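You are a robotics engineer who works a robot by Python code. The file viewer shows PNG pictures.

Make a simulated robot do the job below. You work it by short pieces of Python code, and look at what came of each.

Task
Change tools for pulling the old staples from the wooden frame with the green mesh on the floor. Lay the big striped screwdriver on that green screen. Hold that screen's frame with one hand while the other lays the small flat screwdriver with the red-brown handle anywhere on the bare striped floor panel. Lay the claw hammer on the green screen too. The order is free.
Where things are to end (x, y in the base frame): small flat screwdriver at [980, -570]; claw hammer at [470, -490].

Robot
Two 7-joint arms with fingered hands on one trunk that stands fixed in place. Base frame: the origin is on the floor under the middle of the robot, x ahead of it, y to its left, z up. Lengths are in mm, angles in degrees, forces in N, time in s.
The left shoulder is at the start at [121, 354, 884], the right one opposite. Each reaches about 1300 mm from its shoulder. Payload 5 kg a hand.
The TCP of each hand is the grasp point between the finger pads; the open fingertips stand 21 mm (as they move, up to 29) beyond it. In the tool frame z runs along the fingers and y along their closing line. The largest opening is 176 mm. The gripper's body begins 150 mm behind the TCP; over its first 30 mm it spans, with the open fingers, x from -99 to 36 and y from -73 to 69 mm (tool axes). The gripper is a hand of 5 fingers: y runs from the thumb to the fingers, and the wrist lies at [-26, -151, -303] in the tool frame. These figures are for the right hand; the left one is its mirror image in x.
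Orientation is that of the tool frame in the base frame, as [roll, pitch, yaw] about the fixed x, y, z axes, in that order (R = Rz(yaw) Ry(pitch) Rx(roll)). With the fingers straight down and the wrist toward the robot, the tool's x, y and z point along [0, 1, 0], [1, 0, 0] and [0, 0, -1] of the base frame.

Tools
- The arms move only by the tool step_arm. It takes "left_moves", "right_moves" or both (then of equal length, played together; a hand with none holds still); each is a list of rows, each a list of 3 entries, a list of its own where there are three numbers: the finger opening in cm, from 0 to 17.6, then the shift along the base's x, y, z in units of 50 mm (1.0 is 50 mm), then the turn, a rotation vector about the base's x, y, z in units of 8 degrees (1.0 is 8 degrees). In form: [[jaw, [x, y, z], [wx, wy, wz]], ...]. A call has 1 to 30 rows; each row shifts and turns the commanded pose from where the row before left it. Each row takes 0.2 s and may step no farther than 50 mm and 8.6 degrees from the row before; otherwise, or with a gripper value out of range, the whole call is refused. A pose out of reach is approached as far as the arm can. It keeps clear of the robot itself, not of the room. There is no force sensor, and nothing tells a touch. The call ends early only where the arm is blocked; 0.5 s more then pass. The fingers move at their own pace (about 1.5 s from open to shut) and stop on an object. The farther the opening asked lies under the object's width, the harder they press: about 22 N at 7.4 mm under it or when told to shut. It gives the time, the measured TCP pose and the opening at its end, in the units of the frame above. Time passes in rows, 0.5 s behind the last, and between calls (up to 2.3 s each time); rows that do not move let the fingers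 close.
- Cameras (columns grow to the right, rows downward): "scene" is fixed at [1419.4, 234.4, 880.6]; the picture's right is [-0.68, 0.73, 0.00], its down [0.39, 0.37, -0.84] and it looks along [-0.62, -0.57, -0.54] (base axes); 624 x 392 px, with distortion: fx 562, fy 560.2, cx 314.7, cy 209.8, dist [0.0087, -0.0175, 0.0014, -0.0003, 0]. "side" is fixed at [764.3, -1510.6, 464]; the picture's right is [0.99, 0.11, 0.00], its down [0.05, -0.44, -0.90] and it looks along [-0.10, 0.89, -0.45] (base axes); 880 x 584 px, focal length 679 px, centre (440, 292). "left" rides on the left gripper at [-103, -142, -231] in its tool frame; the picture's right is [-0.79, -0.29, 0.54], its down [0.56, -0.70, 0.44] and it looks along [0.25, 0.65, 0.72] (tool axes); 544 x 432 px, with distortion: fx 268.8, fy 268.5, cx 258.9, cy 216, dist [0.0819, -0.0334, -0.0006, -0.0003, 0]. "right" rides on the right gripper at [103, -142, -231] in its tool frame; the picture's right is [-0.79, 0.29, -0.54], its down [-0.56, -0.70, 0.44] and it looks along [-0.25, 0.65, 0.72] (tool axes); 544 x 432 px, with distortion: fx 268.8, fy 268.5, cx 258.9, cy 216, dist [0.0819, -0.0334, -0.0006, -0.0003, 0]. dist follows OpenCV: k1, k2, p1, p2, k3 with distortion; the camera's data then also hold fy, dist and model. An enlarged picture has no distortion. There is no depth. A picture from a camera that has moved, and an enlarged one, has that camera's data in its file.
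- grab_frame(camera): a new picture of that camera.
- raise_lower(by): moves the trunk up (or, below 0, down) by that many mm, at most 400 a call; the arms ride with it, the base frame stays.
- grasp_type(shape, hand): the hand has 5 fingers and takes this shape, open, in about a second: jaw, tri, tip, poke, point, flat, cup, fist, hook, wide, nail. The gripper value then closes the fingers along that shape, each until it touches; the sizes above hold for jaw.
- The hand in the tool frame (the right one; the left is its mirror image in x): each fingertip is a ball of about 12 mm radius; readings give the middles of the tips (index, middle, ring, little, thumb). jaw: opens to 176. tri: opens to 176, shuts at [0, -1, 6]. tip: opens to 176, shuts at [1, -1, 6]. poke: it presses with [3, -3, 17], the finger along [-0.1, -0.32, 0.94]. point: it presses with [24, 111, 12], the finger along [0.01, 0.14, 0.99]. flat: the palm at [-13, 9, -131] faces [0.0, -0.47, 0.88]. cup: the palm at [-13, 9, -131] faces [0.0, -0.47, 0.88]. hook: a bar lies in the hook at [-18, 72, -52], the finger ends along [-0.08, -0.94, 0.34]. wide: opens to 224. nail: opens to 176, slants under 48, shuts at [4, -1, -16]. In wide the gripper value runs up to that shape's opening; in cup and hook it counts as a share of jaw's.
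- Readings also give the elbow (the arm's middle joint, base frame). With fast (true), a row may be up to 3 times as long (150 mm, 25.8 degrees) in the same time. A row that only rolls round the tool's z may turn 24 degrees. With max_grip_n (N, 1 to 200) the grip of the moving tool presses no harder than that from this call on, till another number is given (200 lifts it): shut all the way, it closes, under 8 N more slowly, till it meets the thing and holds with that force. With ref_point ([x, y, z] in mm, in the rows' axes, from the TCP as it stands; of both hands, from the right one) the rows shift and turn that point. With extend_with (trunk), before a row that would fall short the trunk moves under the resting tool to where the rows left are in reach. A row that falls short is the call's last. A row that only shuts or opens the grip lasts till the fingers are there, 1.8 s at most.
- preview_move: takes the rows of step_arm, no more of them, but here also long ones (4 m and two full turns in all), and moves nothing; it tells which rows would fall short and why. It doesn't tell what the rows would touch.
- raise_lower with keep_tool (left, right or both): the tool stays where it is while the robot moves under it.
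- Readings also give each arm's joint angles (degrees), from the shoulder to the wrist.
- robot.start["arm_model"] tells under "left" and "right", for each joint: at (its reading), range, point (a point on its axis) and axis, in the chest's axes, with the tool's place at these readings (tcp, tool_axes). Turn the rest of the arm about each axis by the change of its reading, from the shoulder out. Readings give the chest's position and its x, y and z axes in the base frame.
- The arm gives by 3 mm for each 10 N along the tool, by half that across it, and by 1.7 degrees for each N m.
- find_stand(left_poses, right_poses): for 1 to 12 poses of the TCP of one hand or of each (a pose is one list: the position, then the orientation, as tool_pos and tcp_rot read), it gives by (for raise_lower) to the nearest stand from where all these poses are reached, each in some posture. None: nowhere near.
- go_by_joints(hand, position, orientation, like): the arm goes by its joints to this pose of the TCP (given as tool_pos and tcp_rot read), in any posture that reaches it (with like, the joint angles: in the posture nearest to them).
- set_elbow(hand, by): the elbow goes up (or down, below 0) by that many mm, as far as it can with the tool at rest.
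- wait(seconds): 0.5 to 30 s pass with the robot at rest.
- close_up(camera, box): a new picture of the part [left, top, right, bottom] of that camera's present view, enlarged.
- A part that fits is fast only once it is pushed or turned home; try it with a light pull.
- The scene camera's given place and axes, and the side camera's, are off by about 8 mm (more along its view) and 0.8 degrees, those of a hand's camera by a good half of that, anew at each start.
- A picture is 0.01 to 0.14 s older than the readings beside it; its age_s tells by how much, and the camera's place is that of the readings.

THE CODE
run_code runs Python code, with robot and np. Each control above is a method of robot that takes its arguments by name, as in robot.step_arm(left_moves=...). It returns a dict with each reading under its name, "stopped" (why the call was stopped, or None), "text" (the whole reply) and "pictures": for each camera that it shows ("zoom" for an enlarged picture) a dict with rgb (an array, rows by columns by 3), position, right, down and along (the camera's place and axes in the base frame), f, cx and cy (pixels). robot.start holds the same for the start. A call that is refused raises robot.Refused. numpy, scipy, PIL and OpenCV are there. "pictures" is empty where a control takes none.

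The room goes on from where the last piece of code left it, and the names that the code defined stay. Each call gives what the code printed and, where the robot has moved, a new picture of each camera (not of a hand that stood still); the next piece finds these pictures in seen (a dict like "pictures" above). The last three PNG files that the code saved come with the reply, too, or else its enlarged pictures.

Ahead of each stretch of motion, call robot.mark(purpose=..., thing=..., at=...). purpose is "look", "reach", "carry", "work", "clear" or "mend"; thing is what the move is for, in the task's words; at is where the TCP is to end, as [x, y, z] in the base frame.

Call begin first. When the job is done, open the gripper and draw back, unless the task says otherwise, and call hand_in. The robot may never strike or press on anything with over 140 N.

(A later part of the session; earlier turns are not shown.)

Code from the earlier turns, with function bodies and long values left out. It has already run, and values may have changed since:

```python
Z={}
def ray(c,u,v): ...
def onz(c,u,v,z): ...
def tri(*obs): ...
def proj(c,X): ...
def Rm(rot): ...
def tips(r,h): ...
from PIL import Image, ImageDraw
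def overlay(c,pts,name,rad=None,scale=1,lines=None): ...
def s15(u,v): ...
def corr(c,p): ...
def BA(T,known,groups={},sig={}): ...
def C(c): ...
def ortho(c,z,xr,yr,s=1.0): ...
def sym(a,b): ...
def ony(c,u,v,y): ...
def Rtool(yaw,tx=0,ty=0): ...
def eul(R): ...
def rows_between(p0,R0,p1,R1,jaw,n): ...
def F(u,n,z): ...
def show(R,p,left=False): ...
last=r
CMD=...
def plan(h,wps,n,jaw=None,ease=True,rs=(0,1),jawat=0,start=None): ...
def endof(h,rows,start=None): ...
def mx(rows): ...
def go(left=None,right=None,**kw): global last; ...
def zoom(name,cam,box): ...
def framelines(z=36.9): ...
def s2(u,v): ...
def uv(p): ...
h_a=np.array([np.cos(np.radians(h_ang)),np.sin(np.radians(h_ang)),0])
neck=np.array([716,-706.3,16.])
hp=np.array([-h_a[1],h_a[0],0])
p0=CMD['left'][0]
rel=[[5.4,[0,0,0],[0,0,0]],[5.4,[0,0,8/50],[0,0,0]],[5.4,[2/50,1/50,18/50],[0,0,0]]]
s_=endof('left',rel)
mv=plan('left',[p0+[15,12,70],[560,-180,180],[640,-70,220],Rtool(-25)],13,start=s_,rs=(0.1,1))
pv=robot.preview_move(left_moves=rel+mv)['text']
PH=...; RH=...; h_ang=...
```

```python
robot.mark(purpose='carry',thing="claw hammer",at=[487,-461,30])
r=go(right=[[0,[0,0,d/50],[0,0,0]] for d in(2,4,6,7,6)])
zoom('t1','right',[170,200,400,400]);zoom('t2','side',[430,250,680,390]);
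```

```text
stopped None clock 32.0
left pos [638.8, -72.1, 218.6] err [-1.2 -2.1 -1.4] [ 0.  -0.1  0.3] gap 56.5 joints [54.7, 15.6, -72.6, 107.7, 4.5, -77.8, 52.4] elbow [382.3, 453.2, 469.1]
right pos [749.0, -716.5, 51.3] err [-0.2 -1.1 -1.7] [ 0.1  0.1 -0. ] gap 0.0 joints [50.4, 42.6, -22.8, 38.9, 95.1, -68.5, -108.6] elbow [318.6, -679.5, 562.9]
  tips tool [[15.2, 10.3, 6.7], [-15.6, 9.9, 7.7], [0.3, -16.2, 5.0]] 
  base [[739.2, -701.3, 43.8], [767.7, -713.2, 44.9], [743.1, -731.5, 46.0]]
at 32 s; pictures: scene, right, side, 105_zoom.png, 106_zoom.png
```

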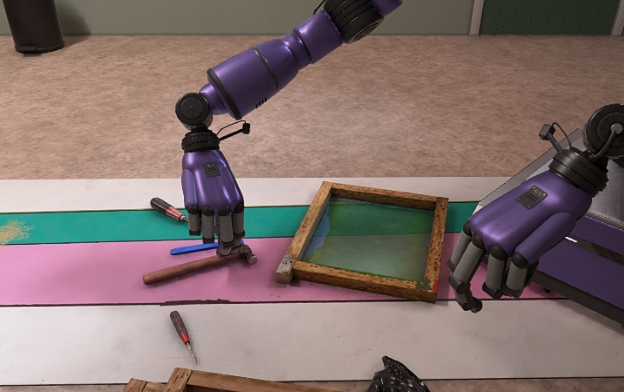

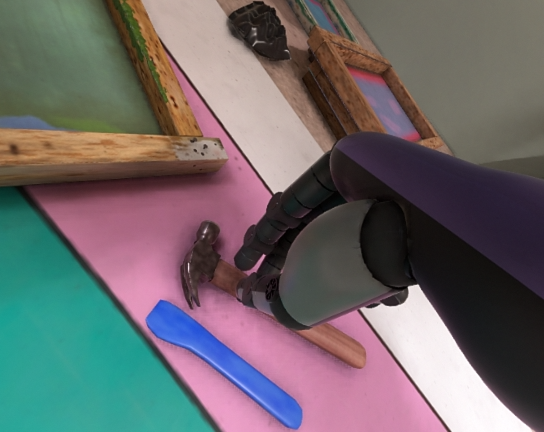

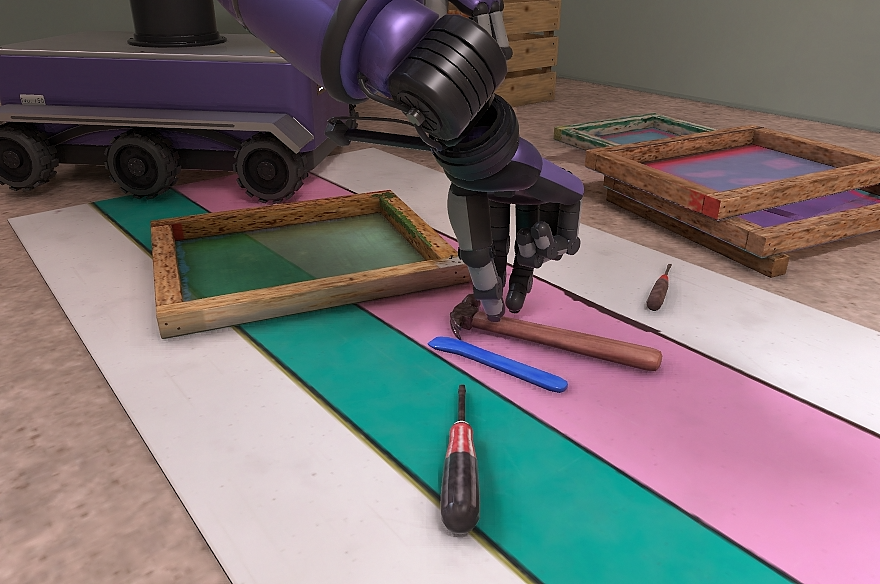

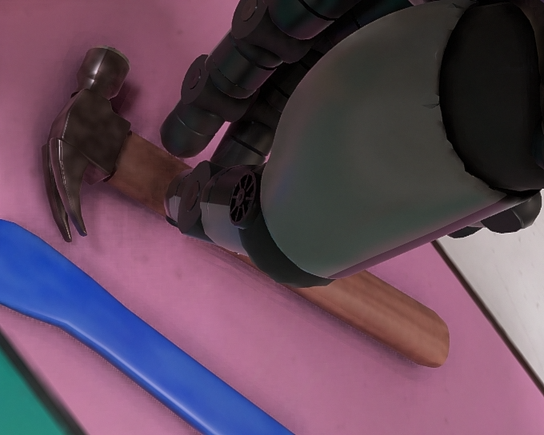

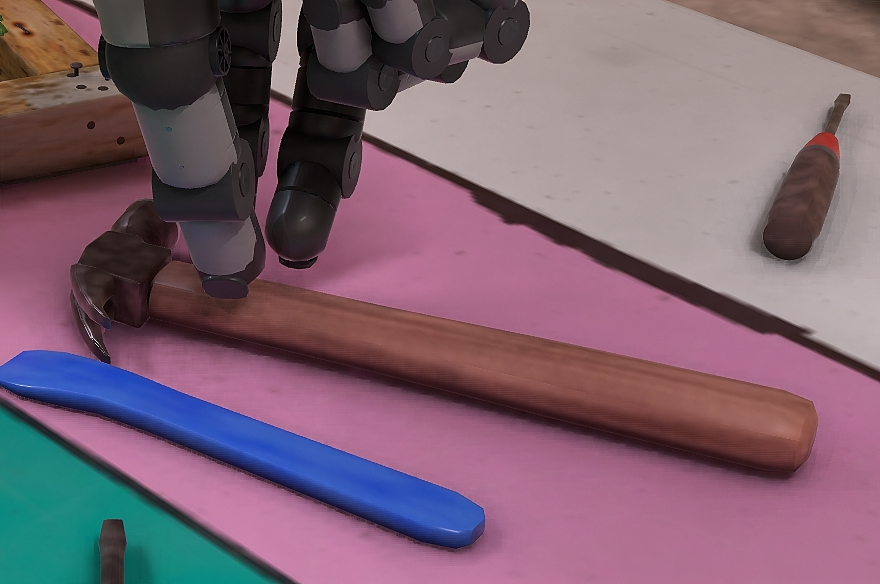

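```python
zoom('c8','scene',[130,225,270,295]);zoom('r5','right',[170,200,400,400]);zoom('s10','side',[430,250,680,390]);zoom('l2','left',[400,0,544,100])
qs=[ortho(C(Z[k]),15.5,(660,980),(-840,-630),2.6) for k in('s10','c8','r5','l2')]
a=qs[0];im=Image.new('RGB',(a.width*2,a.height*2))
for i,q in enumerate(qs): im.paste(q,((i%2)*a.width,(i//2)*a.height))
im.save('a.png')
zoom('t2','side',[455,260,565,335]);overlay(C(Z['t2']),tips(last,'right')[[0,1,4]],'b.png',rad=12)
for ty in(0,-1,-2):
  for tx in(-3,0):
    print(tx,ty,robot.preview_move(right_moves=plan('right',[[748,-713,23],Rtool(70,tx,ty)],3))['text'].split('\n')[0])
```

```text
-3 0 right hand would fall short: row 3 (row 3: the arm is stretched; short by 7.0 mm and 1.0 degrees; the last pose is in reach with the trunk moved by -50.0 mm; with extend_with the robot looks for a place from which the rows are in reach)
0 0 right hand would fall short: row 3 (row 3: the arm is stretched; short by 3.0 mm and 0.0 degrees; the last pose is in reach with the trunk moved by -50.0 mm; with extend_with the robot looks for a place from which the rows are in reach)
-3 -1 right hand would fall short: row 3 (row 3: the arm is stretched; short by 7.0 mm and 1.0 degrees; the last pose is in reach with the trunk moved by -50.0 mm; with extend_with the robot looks for a place from which the rows are in reach)
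0 -1 every row is in reach
-3 -2 right hand would fall short: row 3 (row 3: the arm is stretched; short by 4.0 mm and 0.0 degrees; the last pose is in reach with the trunk moved by -50.0 mm; with extend_with the robot looks for a place from which the rows are in reach)
0 -2 every row is in reach
at 32 s; pictures: scene, side, a.png, b.png
```

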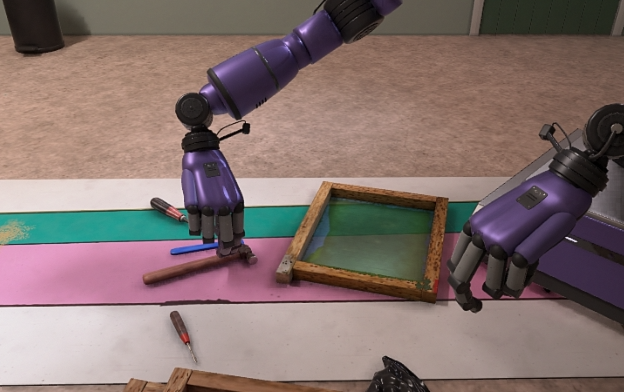

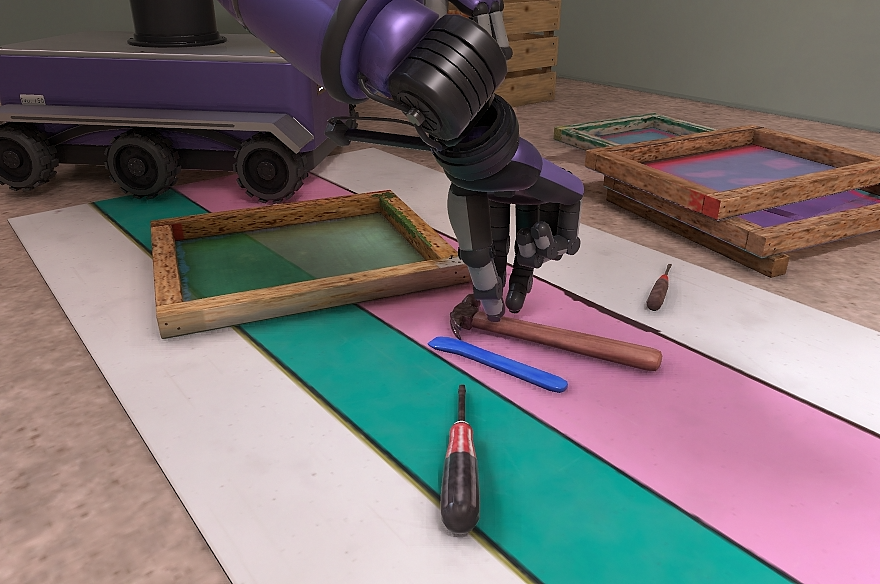

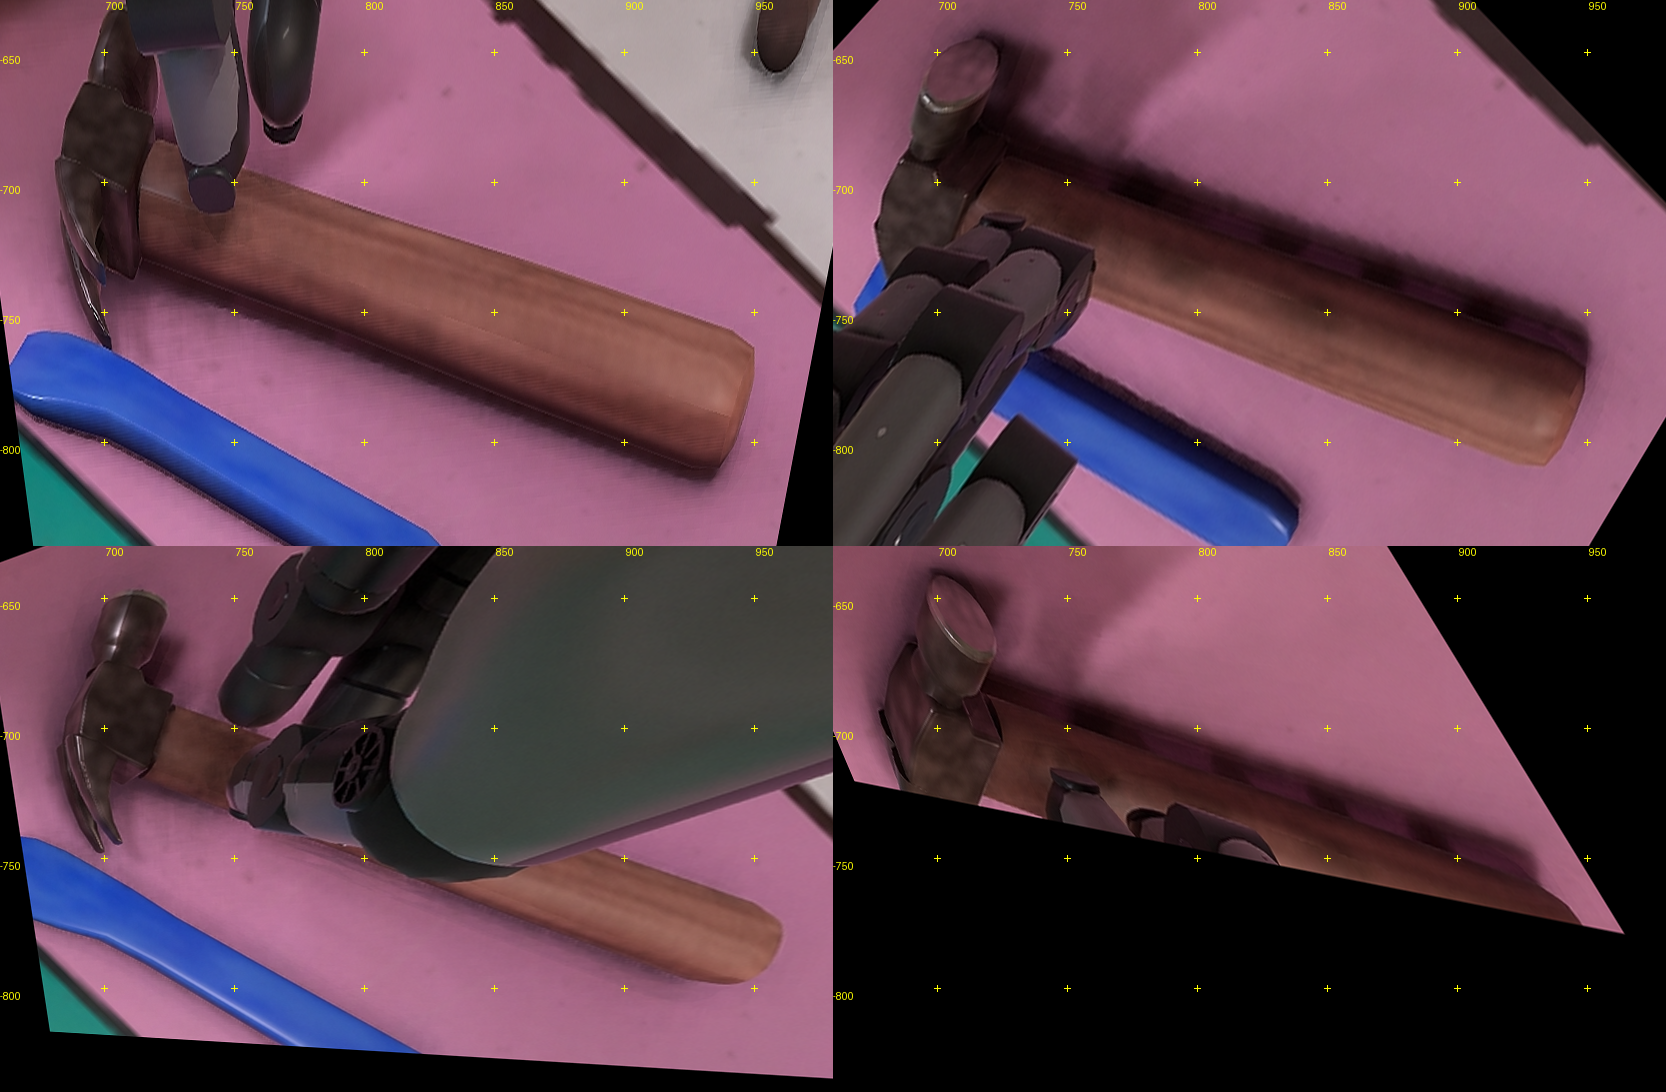

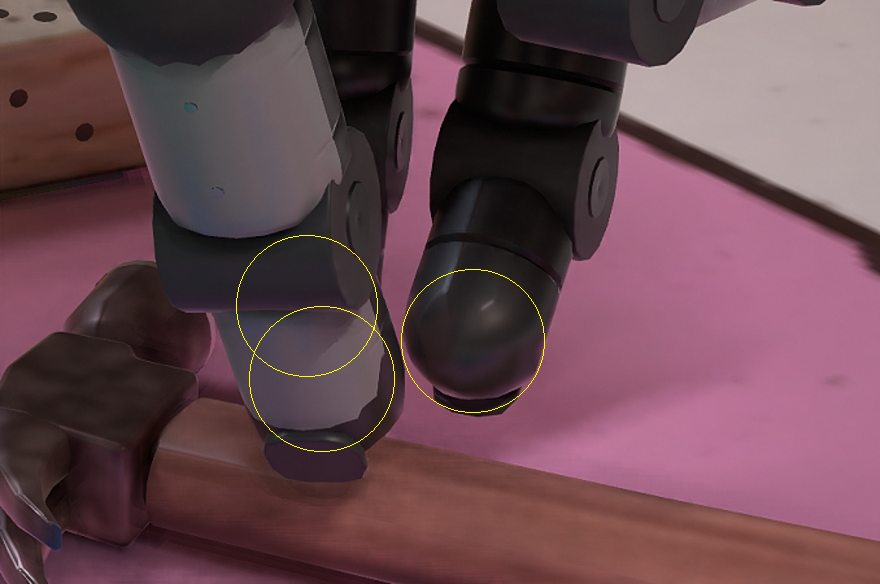

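```python
h_ang=160;h_a=np.array([np.cos(np.radians(h_ang)),np.sin(np.radians(h_ang)),0])
RH=Rtool(h_ang-90,-3,0);PH=np.array([749,-718.3,0])+Rtool(h_ang-90)[:,1]*3;PH[2]=24
robot.mark(purpose='mend',thing="claw hammer",at=list(map(float,PH)))
r=go(right=plan('right',[[PH[0],PH[1],57],RH],3,jaw=4.4,ease=False))
r=robot.raise_lower(by=-50,keep_tool='both');last=r;print(r['text'])
```

```text
stopped None clock 33.3
left pos [639.4, -71.4, 218.0] err [-0.6 -1.4 -2. ] [ 0.  -0.1  0.3] gap 56.5 joints [54.7, 15.6, -72.6, 107.7, 4.5, -77.8, 52.4] elbow [382.3, 453.2, 469.1]
right pos [749.0, -714.9, 56.2] err [-1.   0.6 -0.8] [ 0.4  0.1 -0. ] gap 43.1 joints [60.3, 38.8, -24.7, 22.3, 94.1, -76.1, -116.3] elbow [384.6, -658.0, 583.1]
  tips tool [[15.0, 34.1, 7.2], [-15.5, 33.5, 6.9], [0.0, -34.7, 5.2]] 
  base [[746.7, -677.4, 51.0], [775.1, -688.4, 51.2], [737.2, -747.2, 49.0]]
clock: 35.0
left_tool_pos: [640.3, -71.6, 218.3]
left_tcp_rot: [179.8, -0.1, 65.3]
left_finger_gap: 56.5
left_shape: tri
left_fingertips: [[-14.7, 39.9, 7.4], [16.4, 39.7, 6.2], [44.2, -12.3, -96.9], [64.0, -13.9, -108.4], [0.2, -40.7, 4.6]]
left_joint angles: [59.2, 15.0, -70.6, 113.7, 5.3, -84.4, 51.1]
left_elbow: [400.7, 450.6, 419.7]
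right_tool_pos: [749.9, -715.7, 57.8]
right_tcp_rot: [176.8, 0.0, 160.0]
right_finger_gap: 43.1
right_shape: tri
right_fingertips: [[15.0, 34.1, 7.2], [-15.5, 33.5, 6.9], [-43.7, -11.8, -97.7], [-62.7, -14.6, -107.8], [0.0, -34.7, 5.2]]
right_joint angles: [54.1, 46.2, -22.1, 44.5, 96.8, -75.4, -103.8]
right_elbow: [320.8, -704.5, 531.6]
trunk travel left (down, up): [0.0, 801.0]
chest position: [131.6, 6.0, 841.8]
chest axes: [[0.8747, -0.0029, -0.4846], [0.0, 1.0, -0.006], [0.4846, 0.0052, 0.8747]]
at 35 s; pictures: scene, right, side
```

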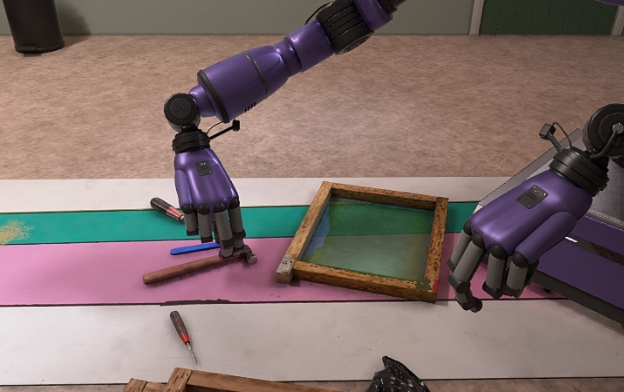

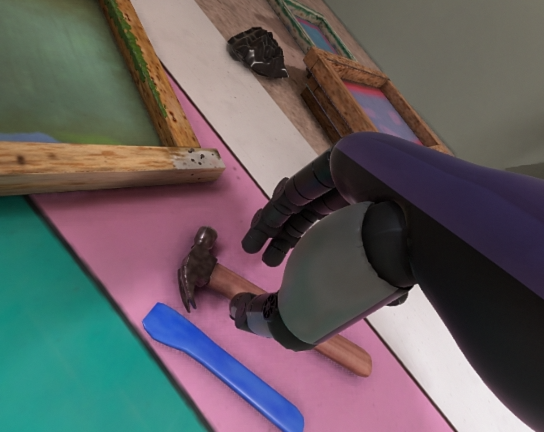

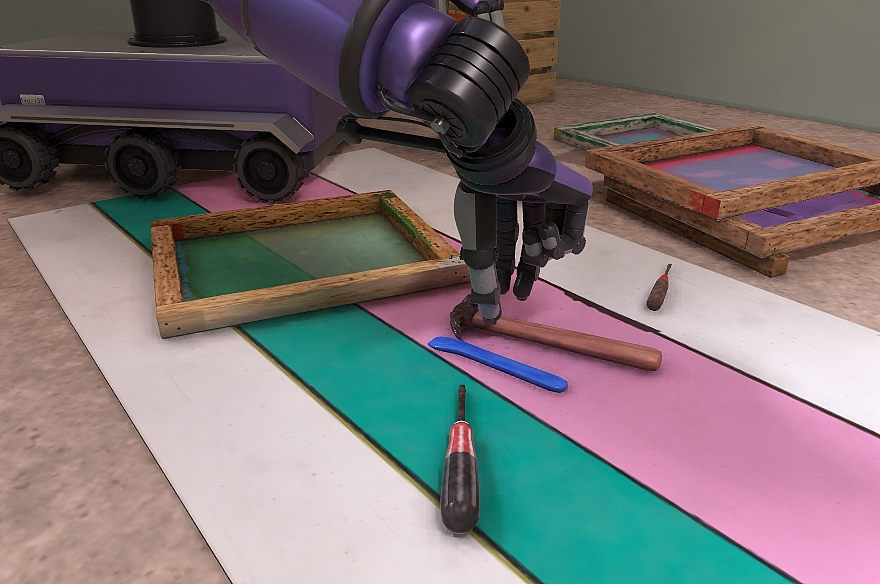

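```python
PH[2]=23.5
rows=plan('right',[PH,RH],6)
pv=robot.preview_move(right_moves=rows)['text'];print(pv)
if pv.startswith('every'):
    r=go(right=rows+[[0,[0,0,0],[0,0,0]]],max_grip_n=18)
    zoom('t1','right',[170,200,330,350]);zoom('t2','side',[440,275,550,350]);zoom('t3','scene',[205,235,265,280]);
```

```text
every row is in reach
right fingertips at the last pose, as now bent (base frame): [[747.0, -678.0, 18.0], [775.0, -688.0, 18.0], [784.0, -746.0, 120.0], [802.0, -757.0, 130.0], [737.0, -749.0, 17.0]]
stopped None clock 37.7
left pos [638.3, -70.9, 217.7] err [-1.7 -0.9 -2.3] [-0.  -0.1  0.3] gap 56.5 joints [59.2, 14.9, -70.8, 113.5, 5.2, -84.5, 51.1] elbow [401.0, 447.9, 414.4]
right pos [749.0, -718.1, 26.6] err [-1.  -2.6  3.1] [-0.5  0.5 -0.1] gap 22.4 joints [57.2, 43.1, -22.9, 36.3, 95.1, -75.2, -108.6] elbow [346.9, -680.8, 521.6]
  tips tool [[15.2, 21.1, 7.2], [-15.1, 20.1, 6.4], [1.0, -27.2, 5.0]] 
  base [[742.0, -692.8, 20.4], [770.1, -704.2, 21.0], [738.8, -743.1, 20.5]]
at 38 s; pictures: scene, right, side, 125_zoom.png, 126_zoom.png, 127_zoom.png
```

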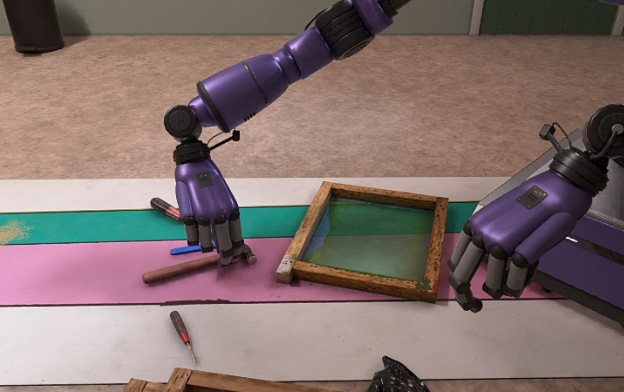

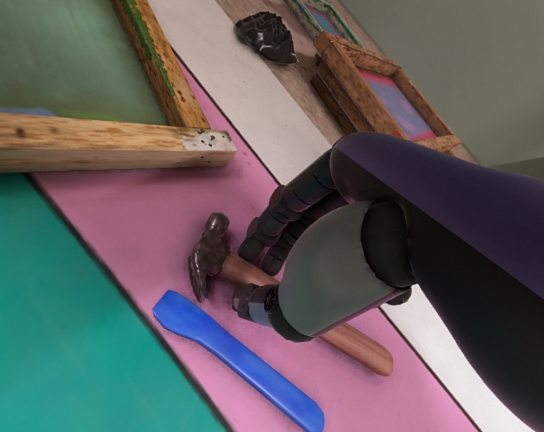

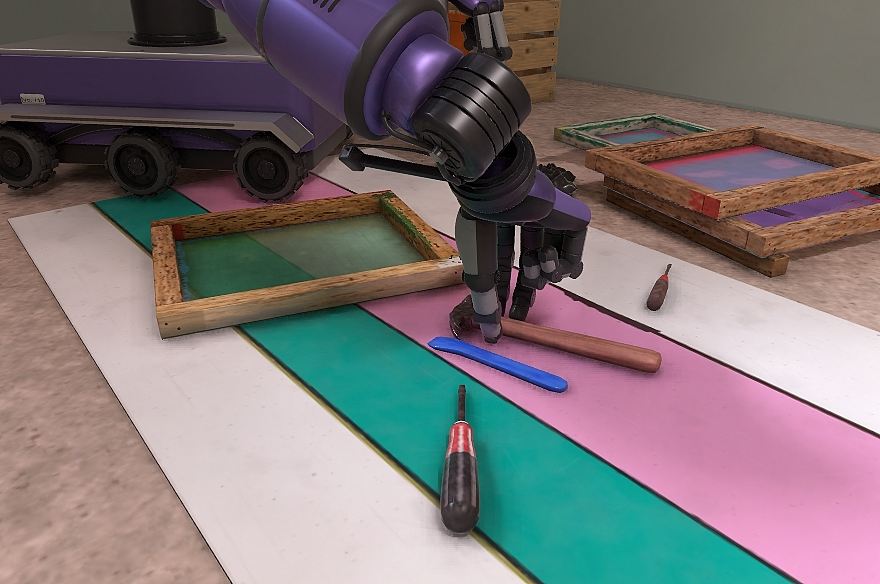

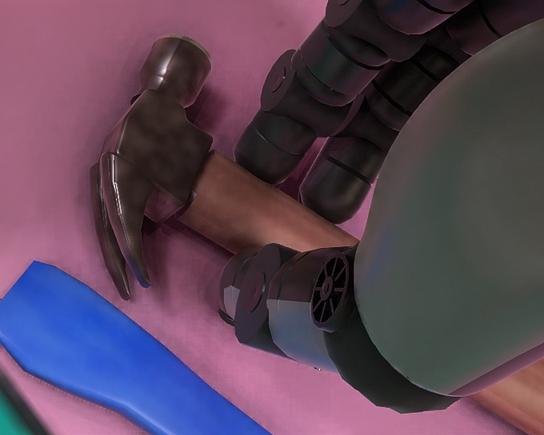

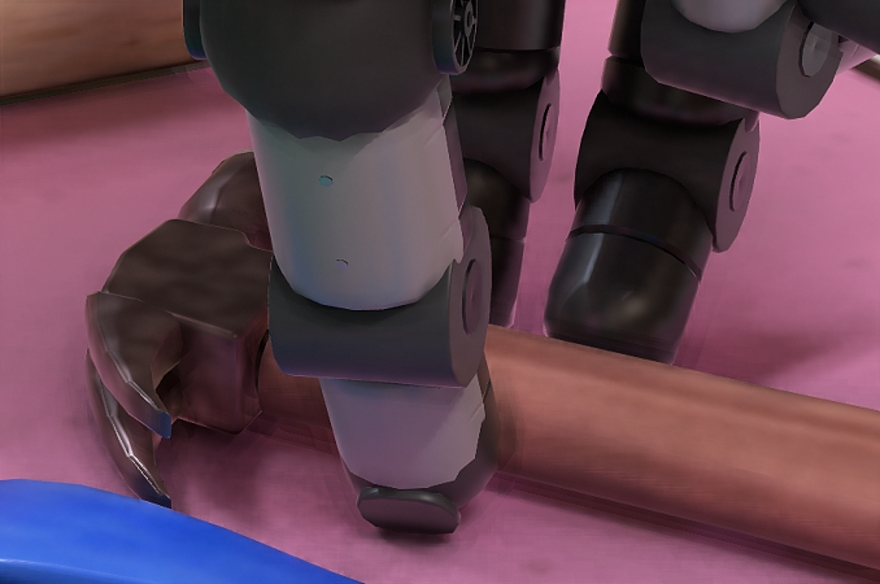

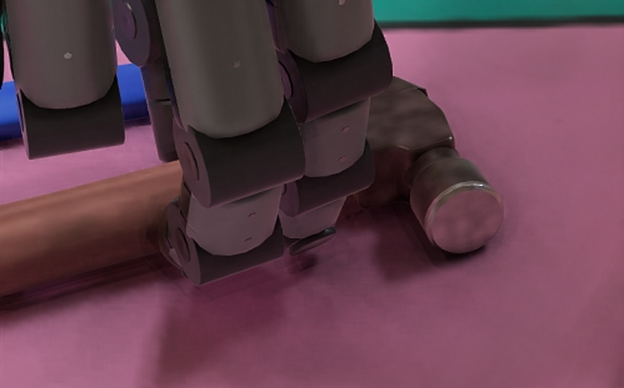

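```python
r=robot.wait(seconds=1.0);last=r
print(r['right_tool_pos'],r['right_finger_gap'],r['right_fingertips'],tips(r,'right')[[0,1,4]])
zoom('t2','side',[440,275,550,350]);
```

```text
[748.9, -718.1, 26.6] 21.7 [[15.2, 21.1, 7.2], [-15.6, 21.6, 6.0], [-43.8, -9.4, -112.5], [-64.0, -10.6, -123.2], [1.0, -27.2, 5.0]] [[ 742.  -692.8   20.4]
 [ 771.  -702.9   21.5]
 [ 738.7 -743.1   20.4]]
at 39 s; pictures: scene, side, 130_zoom.png
```

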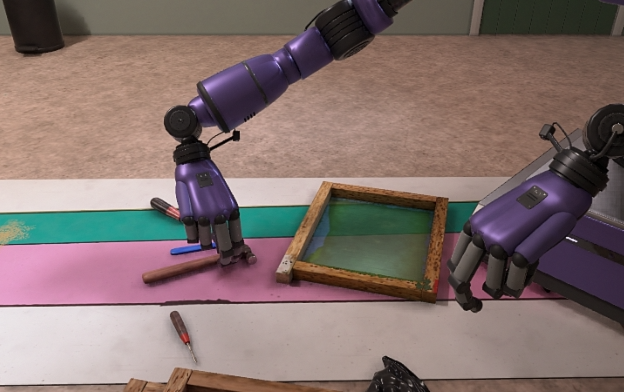

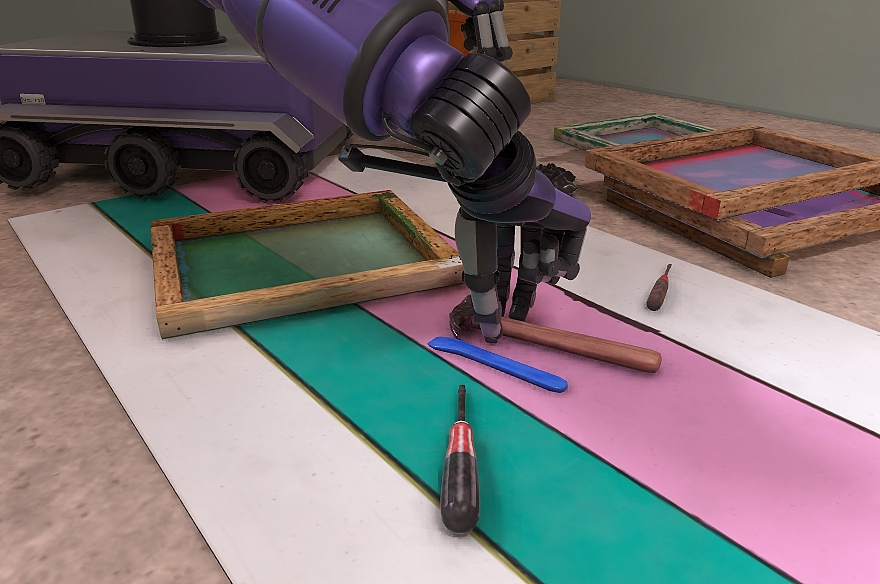

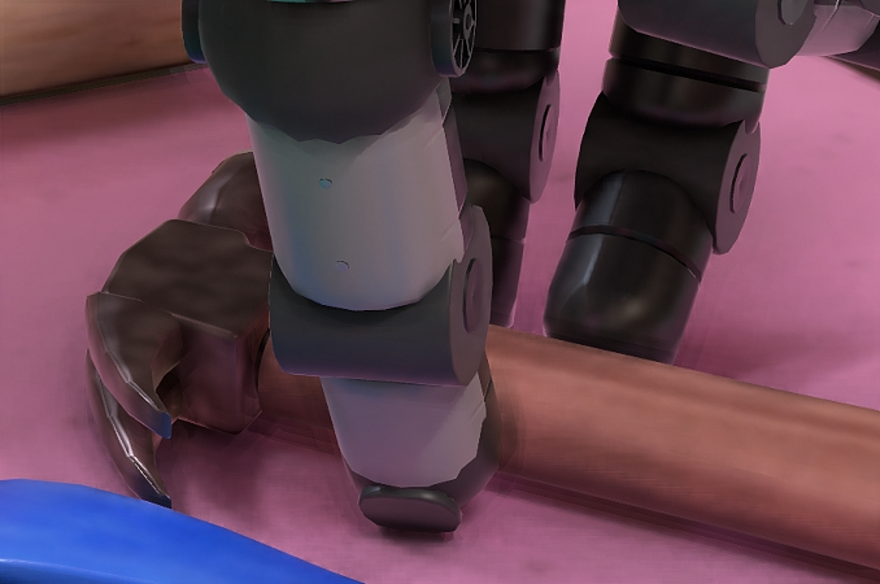

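```python
robot.mark(purpose='carry',thing="claw hammer",at=[487,-461,30])
r=go(right=[[0,[0,0,d/50],[0,0,0]] for d in(2,3,4,5,5,4)])
zoom('t1','right',[170,200,400,400]);zoom('t2','side',[430,250,680,390]);
```

```text
stopped None clock 40.4
left pos [638.6, -70.9, 217.9] err [-1.4 -0.9 -2.1] [ 0.  -0.1  0.3] gap 56.5 joints [59.2, 15.0, -70.7, 113.6, 5.3, -84.4, 51.1] elbow [402.5, 450.8, 419.2]
right pos [749.4, -717.1, 45.4] err [-0.6 -1.6 -1.1] [ 0.2  0.  -0. ] gap 9.8 joints [55.0, 45.0, -21.7, 41.7, 95.8, -75.7, -105.6] elbow [329.5, -698.1, 522.7]
  tips tool [[15.5, 13.1, 7.6], [-15.0, 16.0, 7.1], [-0.3, -17.0, 4.4]] 
  base [[739.4, -699.1, 38.6], [769.1, -706.8, 39.2], [744.0, -732.9, 40.1]]
at 41 s; pictures: scene, right, side, 133_zoom.png, 134_zoom.png
```

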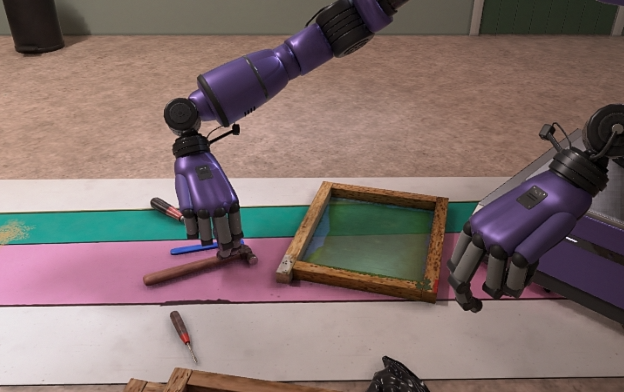

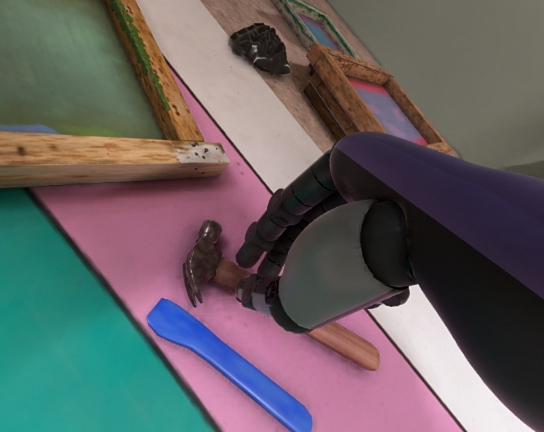

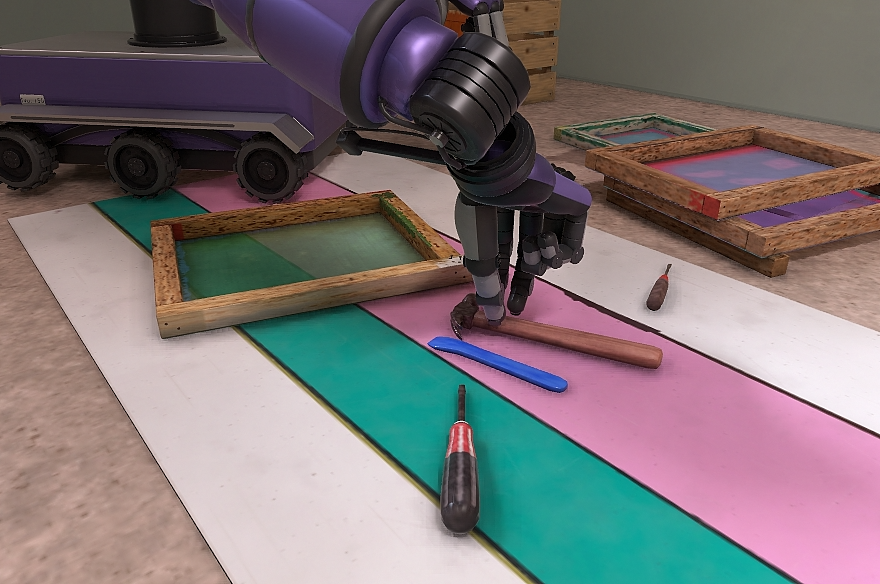

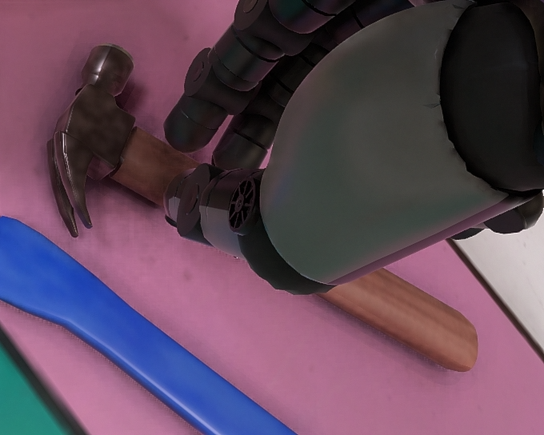

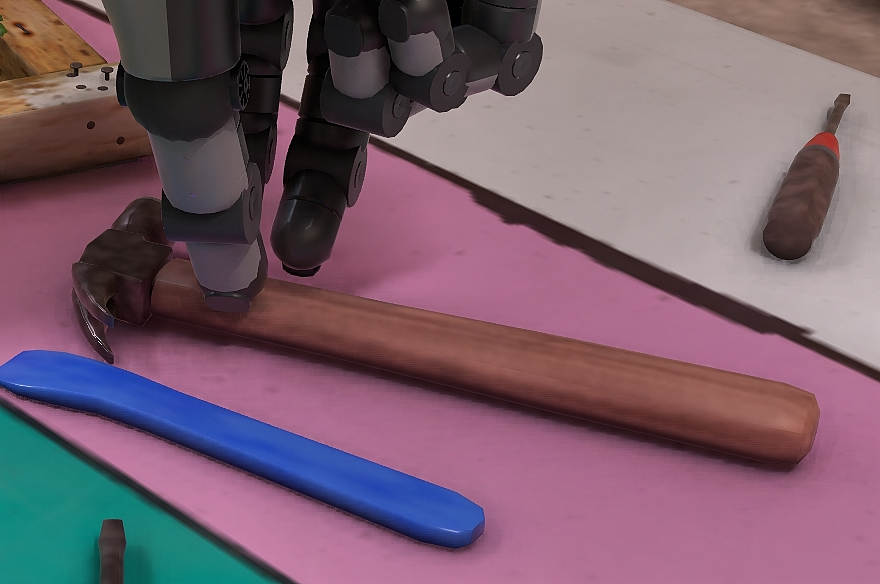

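```python
print(last['right_fingertips'])
h_ang=162.3;h_a=np.array([np.cos(np.radians(h_ang)),np.sin(np.radians(h_ang)),0])
RH=Rtool(h_ang-90,0,0)
robot.mark(purpose='mend',thing="claw hammer",at=[741,-714,5])
r=go(right=plan('right',[[742,-714,68],RH],4,jaw=4.4,ease=False))
r=robot.grasp_type(shape='nail',hand='right');last=r;print(r['right_fingertips'],r['right_finger_gap'],r['right_tool_pos'])
CMD['right'][2]=17.6
r=go(right=[[4.0,[0,0,0],[0,0,0]]],max_grip_n=200);print(r['right_fingertips'])
zoom('t1','right',[170,170,370,370]);zoom('t2','side',[430,240,580,350]);zoom('t3','scene',[185,205,275,285]);
P=tips(last,'right')[[0,4]]
for k in ['t1','t2','t3']: overlay(C(Z[k]),P,k+'.png',rad=12,scale=1.3)
```

```text
[[15.5, 13.1, 7.6], [-15.0, 16.0, 7.1], [-44.1, -12.7, -100.1], [-63.8, -15.1, -109.7], [-0.3, -17.0, 4.4]]
stopped None clock 41.8
left pos [638.5, -71.1, 217.7] err [-1.5 -1.1 -2.3] [ 0.  -0.1  0.3] gap 56.5 joints [59.2, 15.0, -70.7, 113.6, 5.3, -84.4, 51.1] elbow [402.5, 450.8, 419.2]
right pos [740.6, -713.3, 67.4] err [-1.4  0.7 -0.6] [ 0.1  0.2 -0.3] gap 42.9 joints [52.1, 47.9, -22.3, 50.6, 94.1, -75.2, -100.2] elbow [305.8, -714.0, 533.0]
  tips tool [[14.3, 33.5, 7.0], [-15.2, 34.2, 7.5], [-0.1, -35.9, 4.7]] 
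  base [[737.3, -677.0, 60.4], [765.6, -685.5, 59.8], [729.6, -747.5, 62.7]]
[[3.1, 94.6, 6.6], [-16.9, -7.4, -74.1], [-43.9, -13.4, -96.6], [-63.3, -15.0, -108.5], [0.3, -98.7, 3.2]] 162.9 [740.9, -713.3, 67.8]
stopped None clock 46.0
left pos [638.5, -71.0, 217.7] err [-1.5 -1.  -2.3] [ 0.  -0.1  0.3] gap 56.5 joints [59.2, 15.0, -70.7, 113.6, 5.3, -84.4, 51.1] elbow [402.5, 450.8, 419.2]
right pos [740.9, -713.1, 67.7] err [-1.1  0.9 -0.3] [ 0.2  0.3 -0.2] gap 39.2 joints [52.2, 47.9, -22.3, 50.4, 94.2, -75.3, -100.3] elbow [308.2, -714.6, 530.6]
  tips tool [[2.5, 32.4, -14.3], [-15.4, -6.9, -82.2], [2.6, -34.7, -16.2]] 
  base [[748.5, -681.5, 82.1], [753.8, -724.7, 149.8], [727.8, -745.4, 83.9]]
[[2.5, 32.4, -14.3], [-15.4, -6.9, -82.2], [-45.0, -12.3, -96.8], [-62.1, -13.7, -107.7], [2.6, -34.7, -16.2]]
at 46 s; pictures: scene, right, side, t1.png, t2.png, t3.png
```

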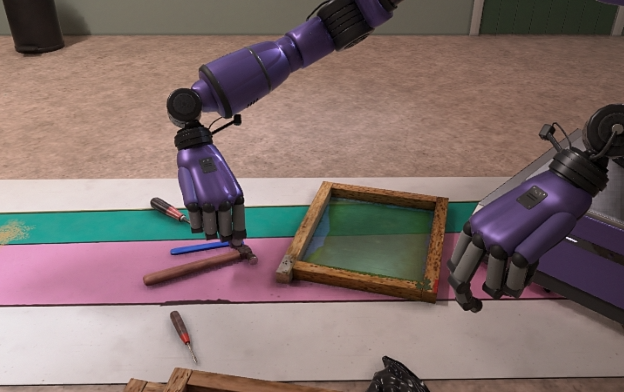

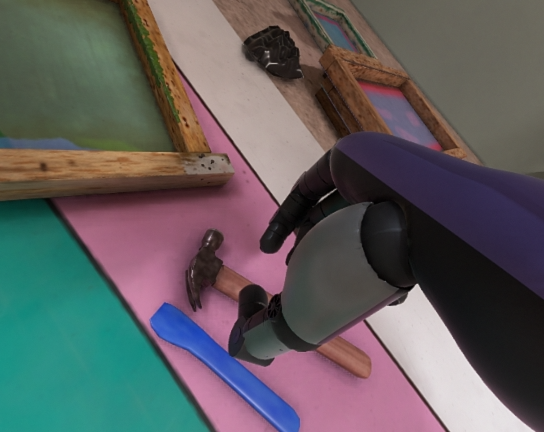

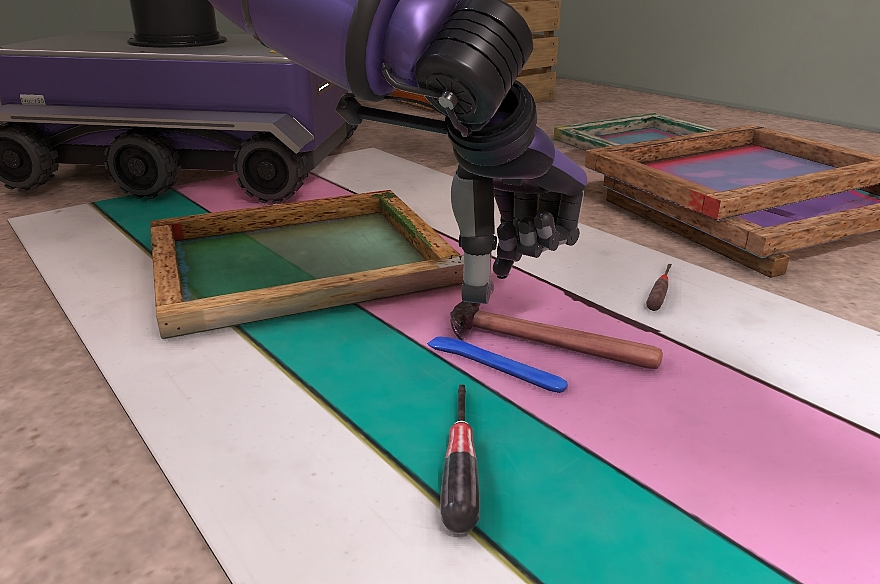

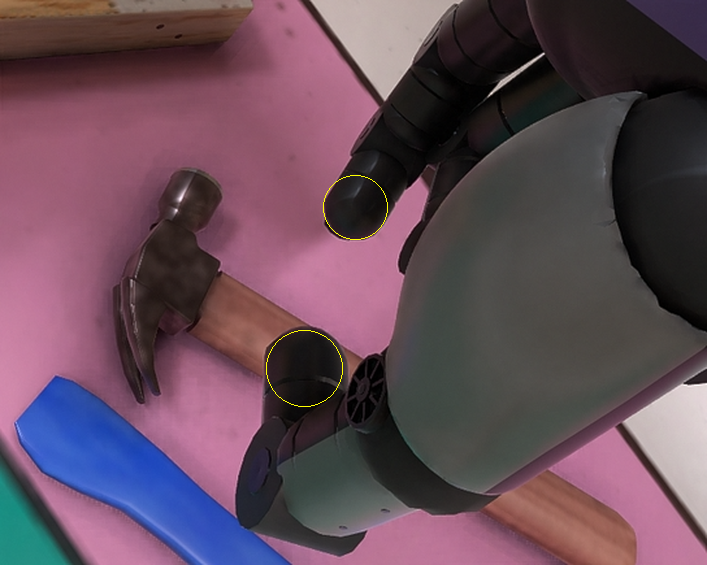

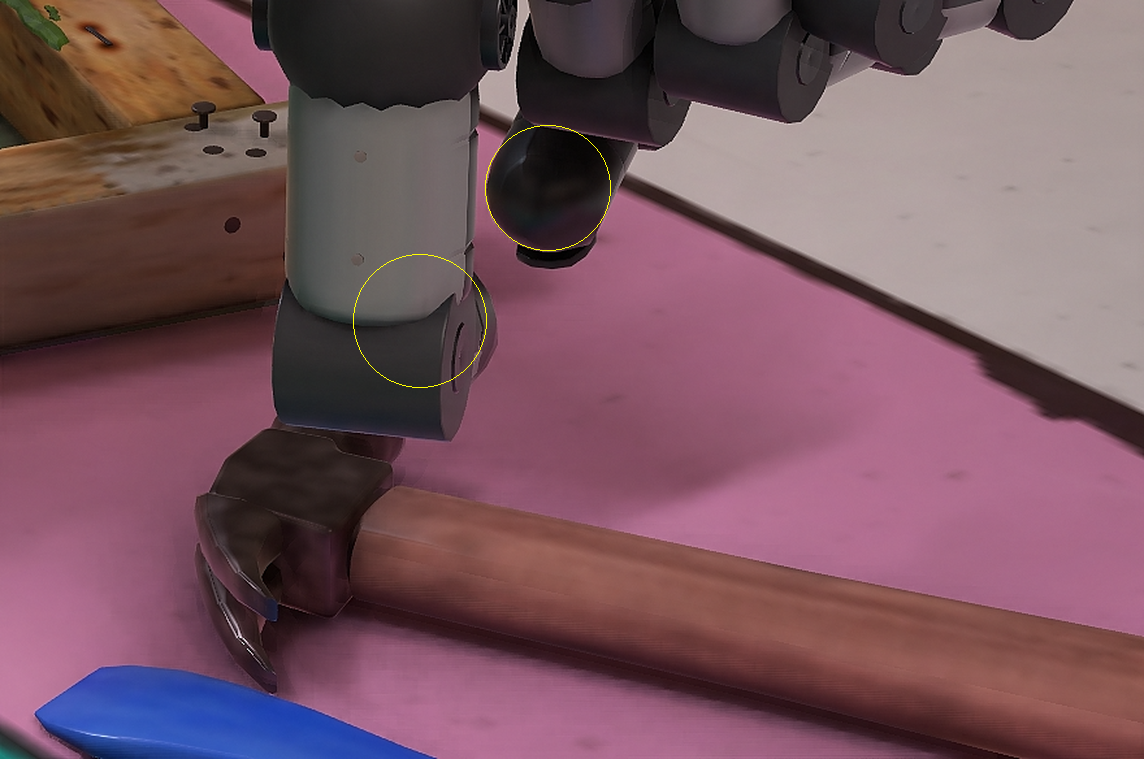

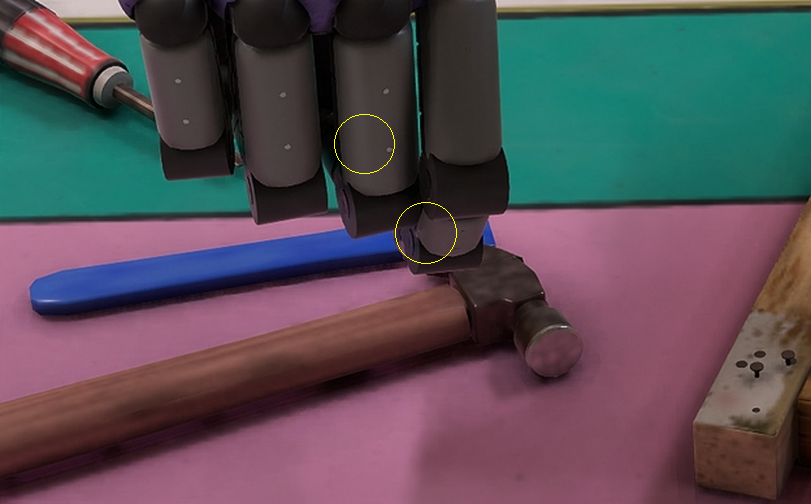

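```python
pT,RT=np.array(last['right_tool_pos']),Rm(last['right_tcp_rot'])
def s13(u,v): return (u+.5)/1.3-.5,(v+.5)/1.3-.5
def ontoolx(c,u,v,x):
    p,d=ray(C(c),u,v);p=RT.T@(p-pT);d=RT.T@d;return p+d*(x-p[0])/d[0]
# thumb IP joint: two discs, same y,z
p1,d1=ray(C(Z['t2']),*s13(458,360));p2,d2=ray(C(Z['t1']),*s13(262,465))
p1,d1,p2,d2=RT.T@(p1-pT),RT.T@d1,RT.T@(p2-pT),RT.T@d2
t=np.linalg.solve(np.stack([d1[1:],-d2[1:]],1),(p2-p1)[1:]);print('thumb IP',p1+t[0]*d1,p2+t[1]*d2)
p1,d1=ray(C(Z['t3']),*s13(410,243));p2,d2=ray(C(Z['t1']),*s13(368,133))
p1,d1,p2,d2=RT.T@(p1-pT),RT.T@d1,RT.T@(p2-pT),RT.T@d2
t=np.linalg.solve(np.stack([d1[1:],-d2[1:]],1),(p2-p1)[1:]);print('index DIP',p1+t[0]*d1,p2+t[1]*d2)
zoom('c8','scene',[130,225,270,295]);zoom('r5','right',[140,200,400,432]);zoom('s10','side',[420,250,680,400])
qs=[ortho(C(Z[k]),z,(650,970),(-860,-630),2.6) for k,z in(('s10',15),('c8',15),('r5',15),('r5',10))]
a=qs[0];im=Image.new('RGB',(a.width*2,a.height*2))
for i,q in enumerate(qs): im.paste(q,((i%2)*a.width,(i//2)*a.height))
im.save('a.png')
```

```text
thumb IP [-18.5 -71.6 -29.9] [ 12.  -71.6 -29.9]
index DIP [-11.4  54.4 -28.2] [ 13.5  54.4 -28.2]
at 46 s; pictures: a.png
```

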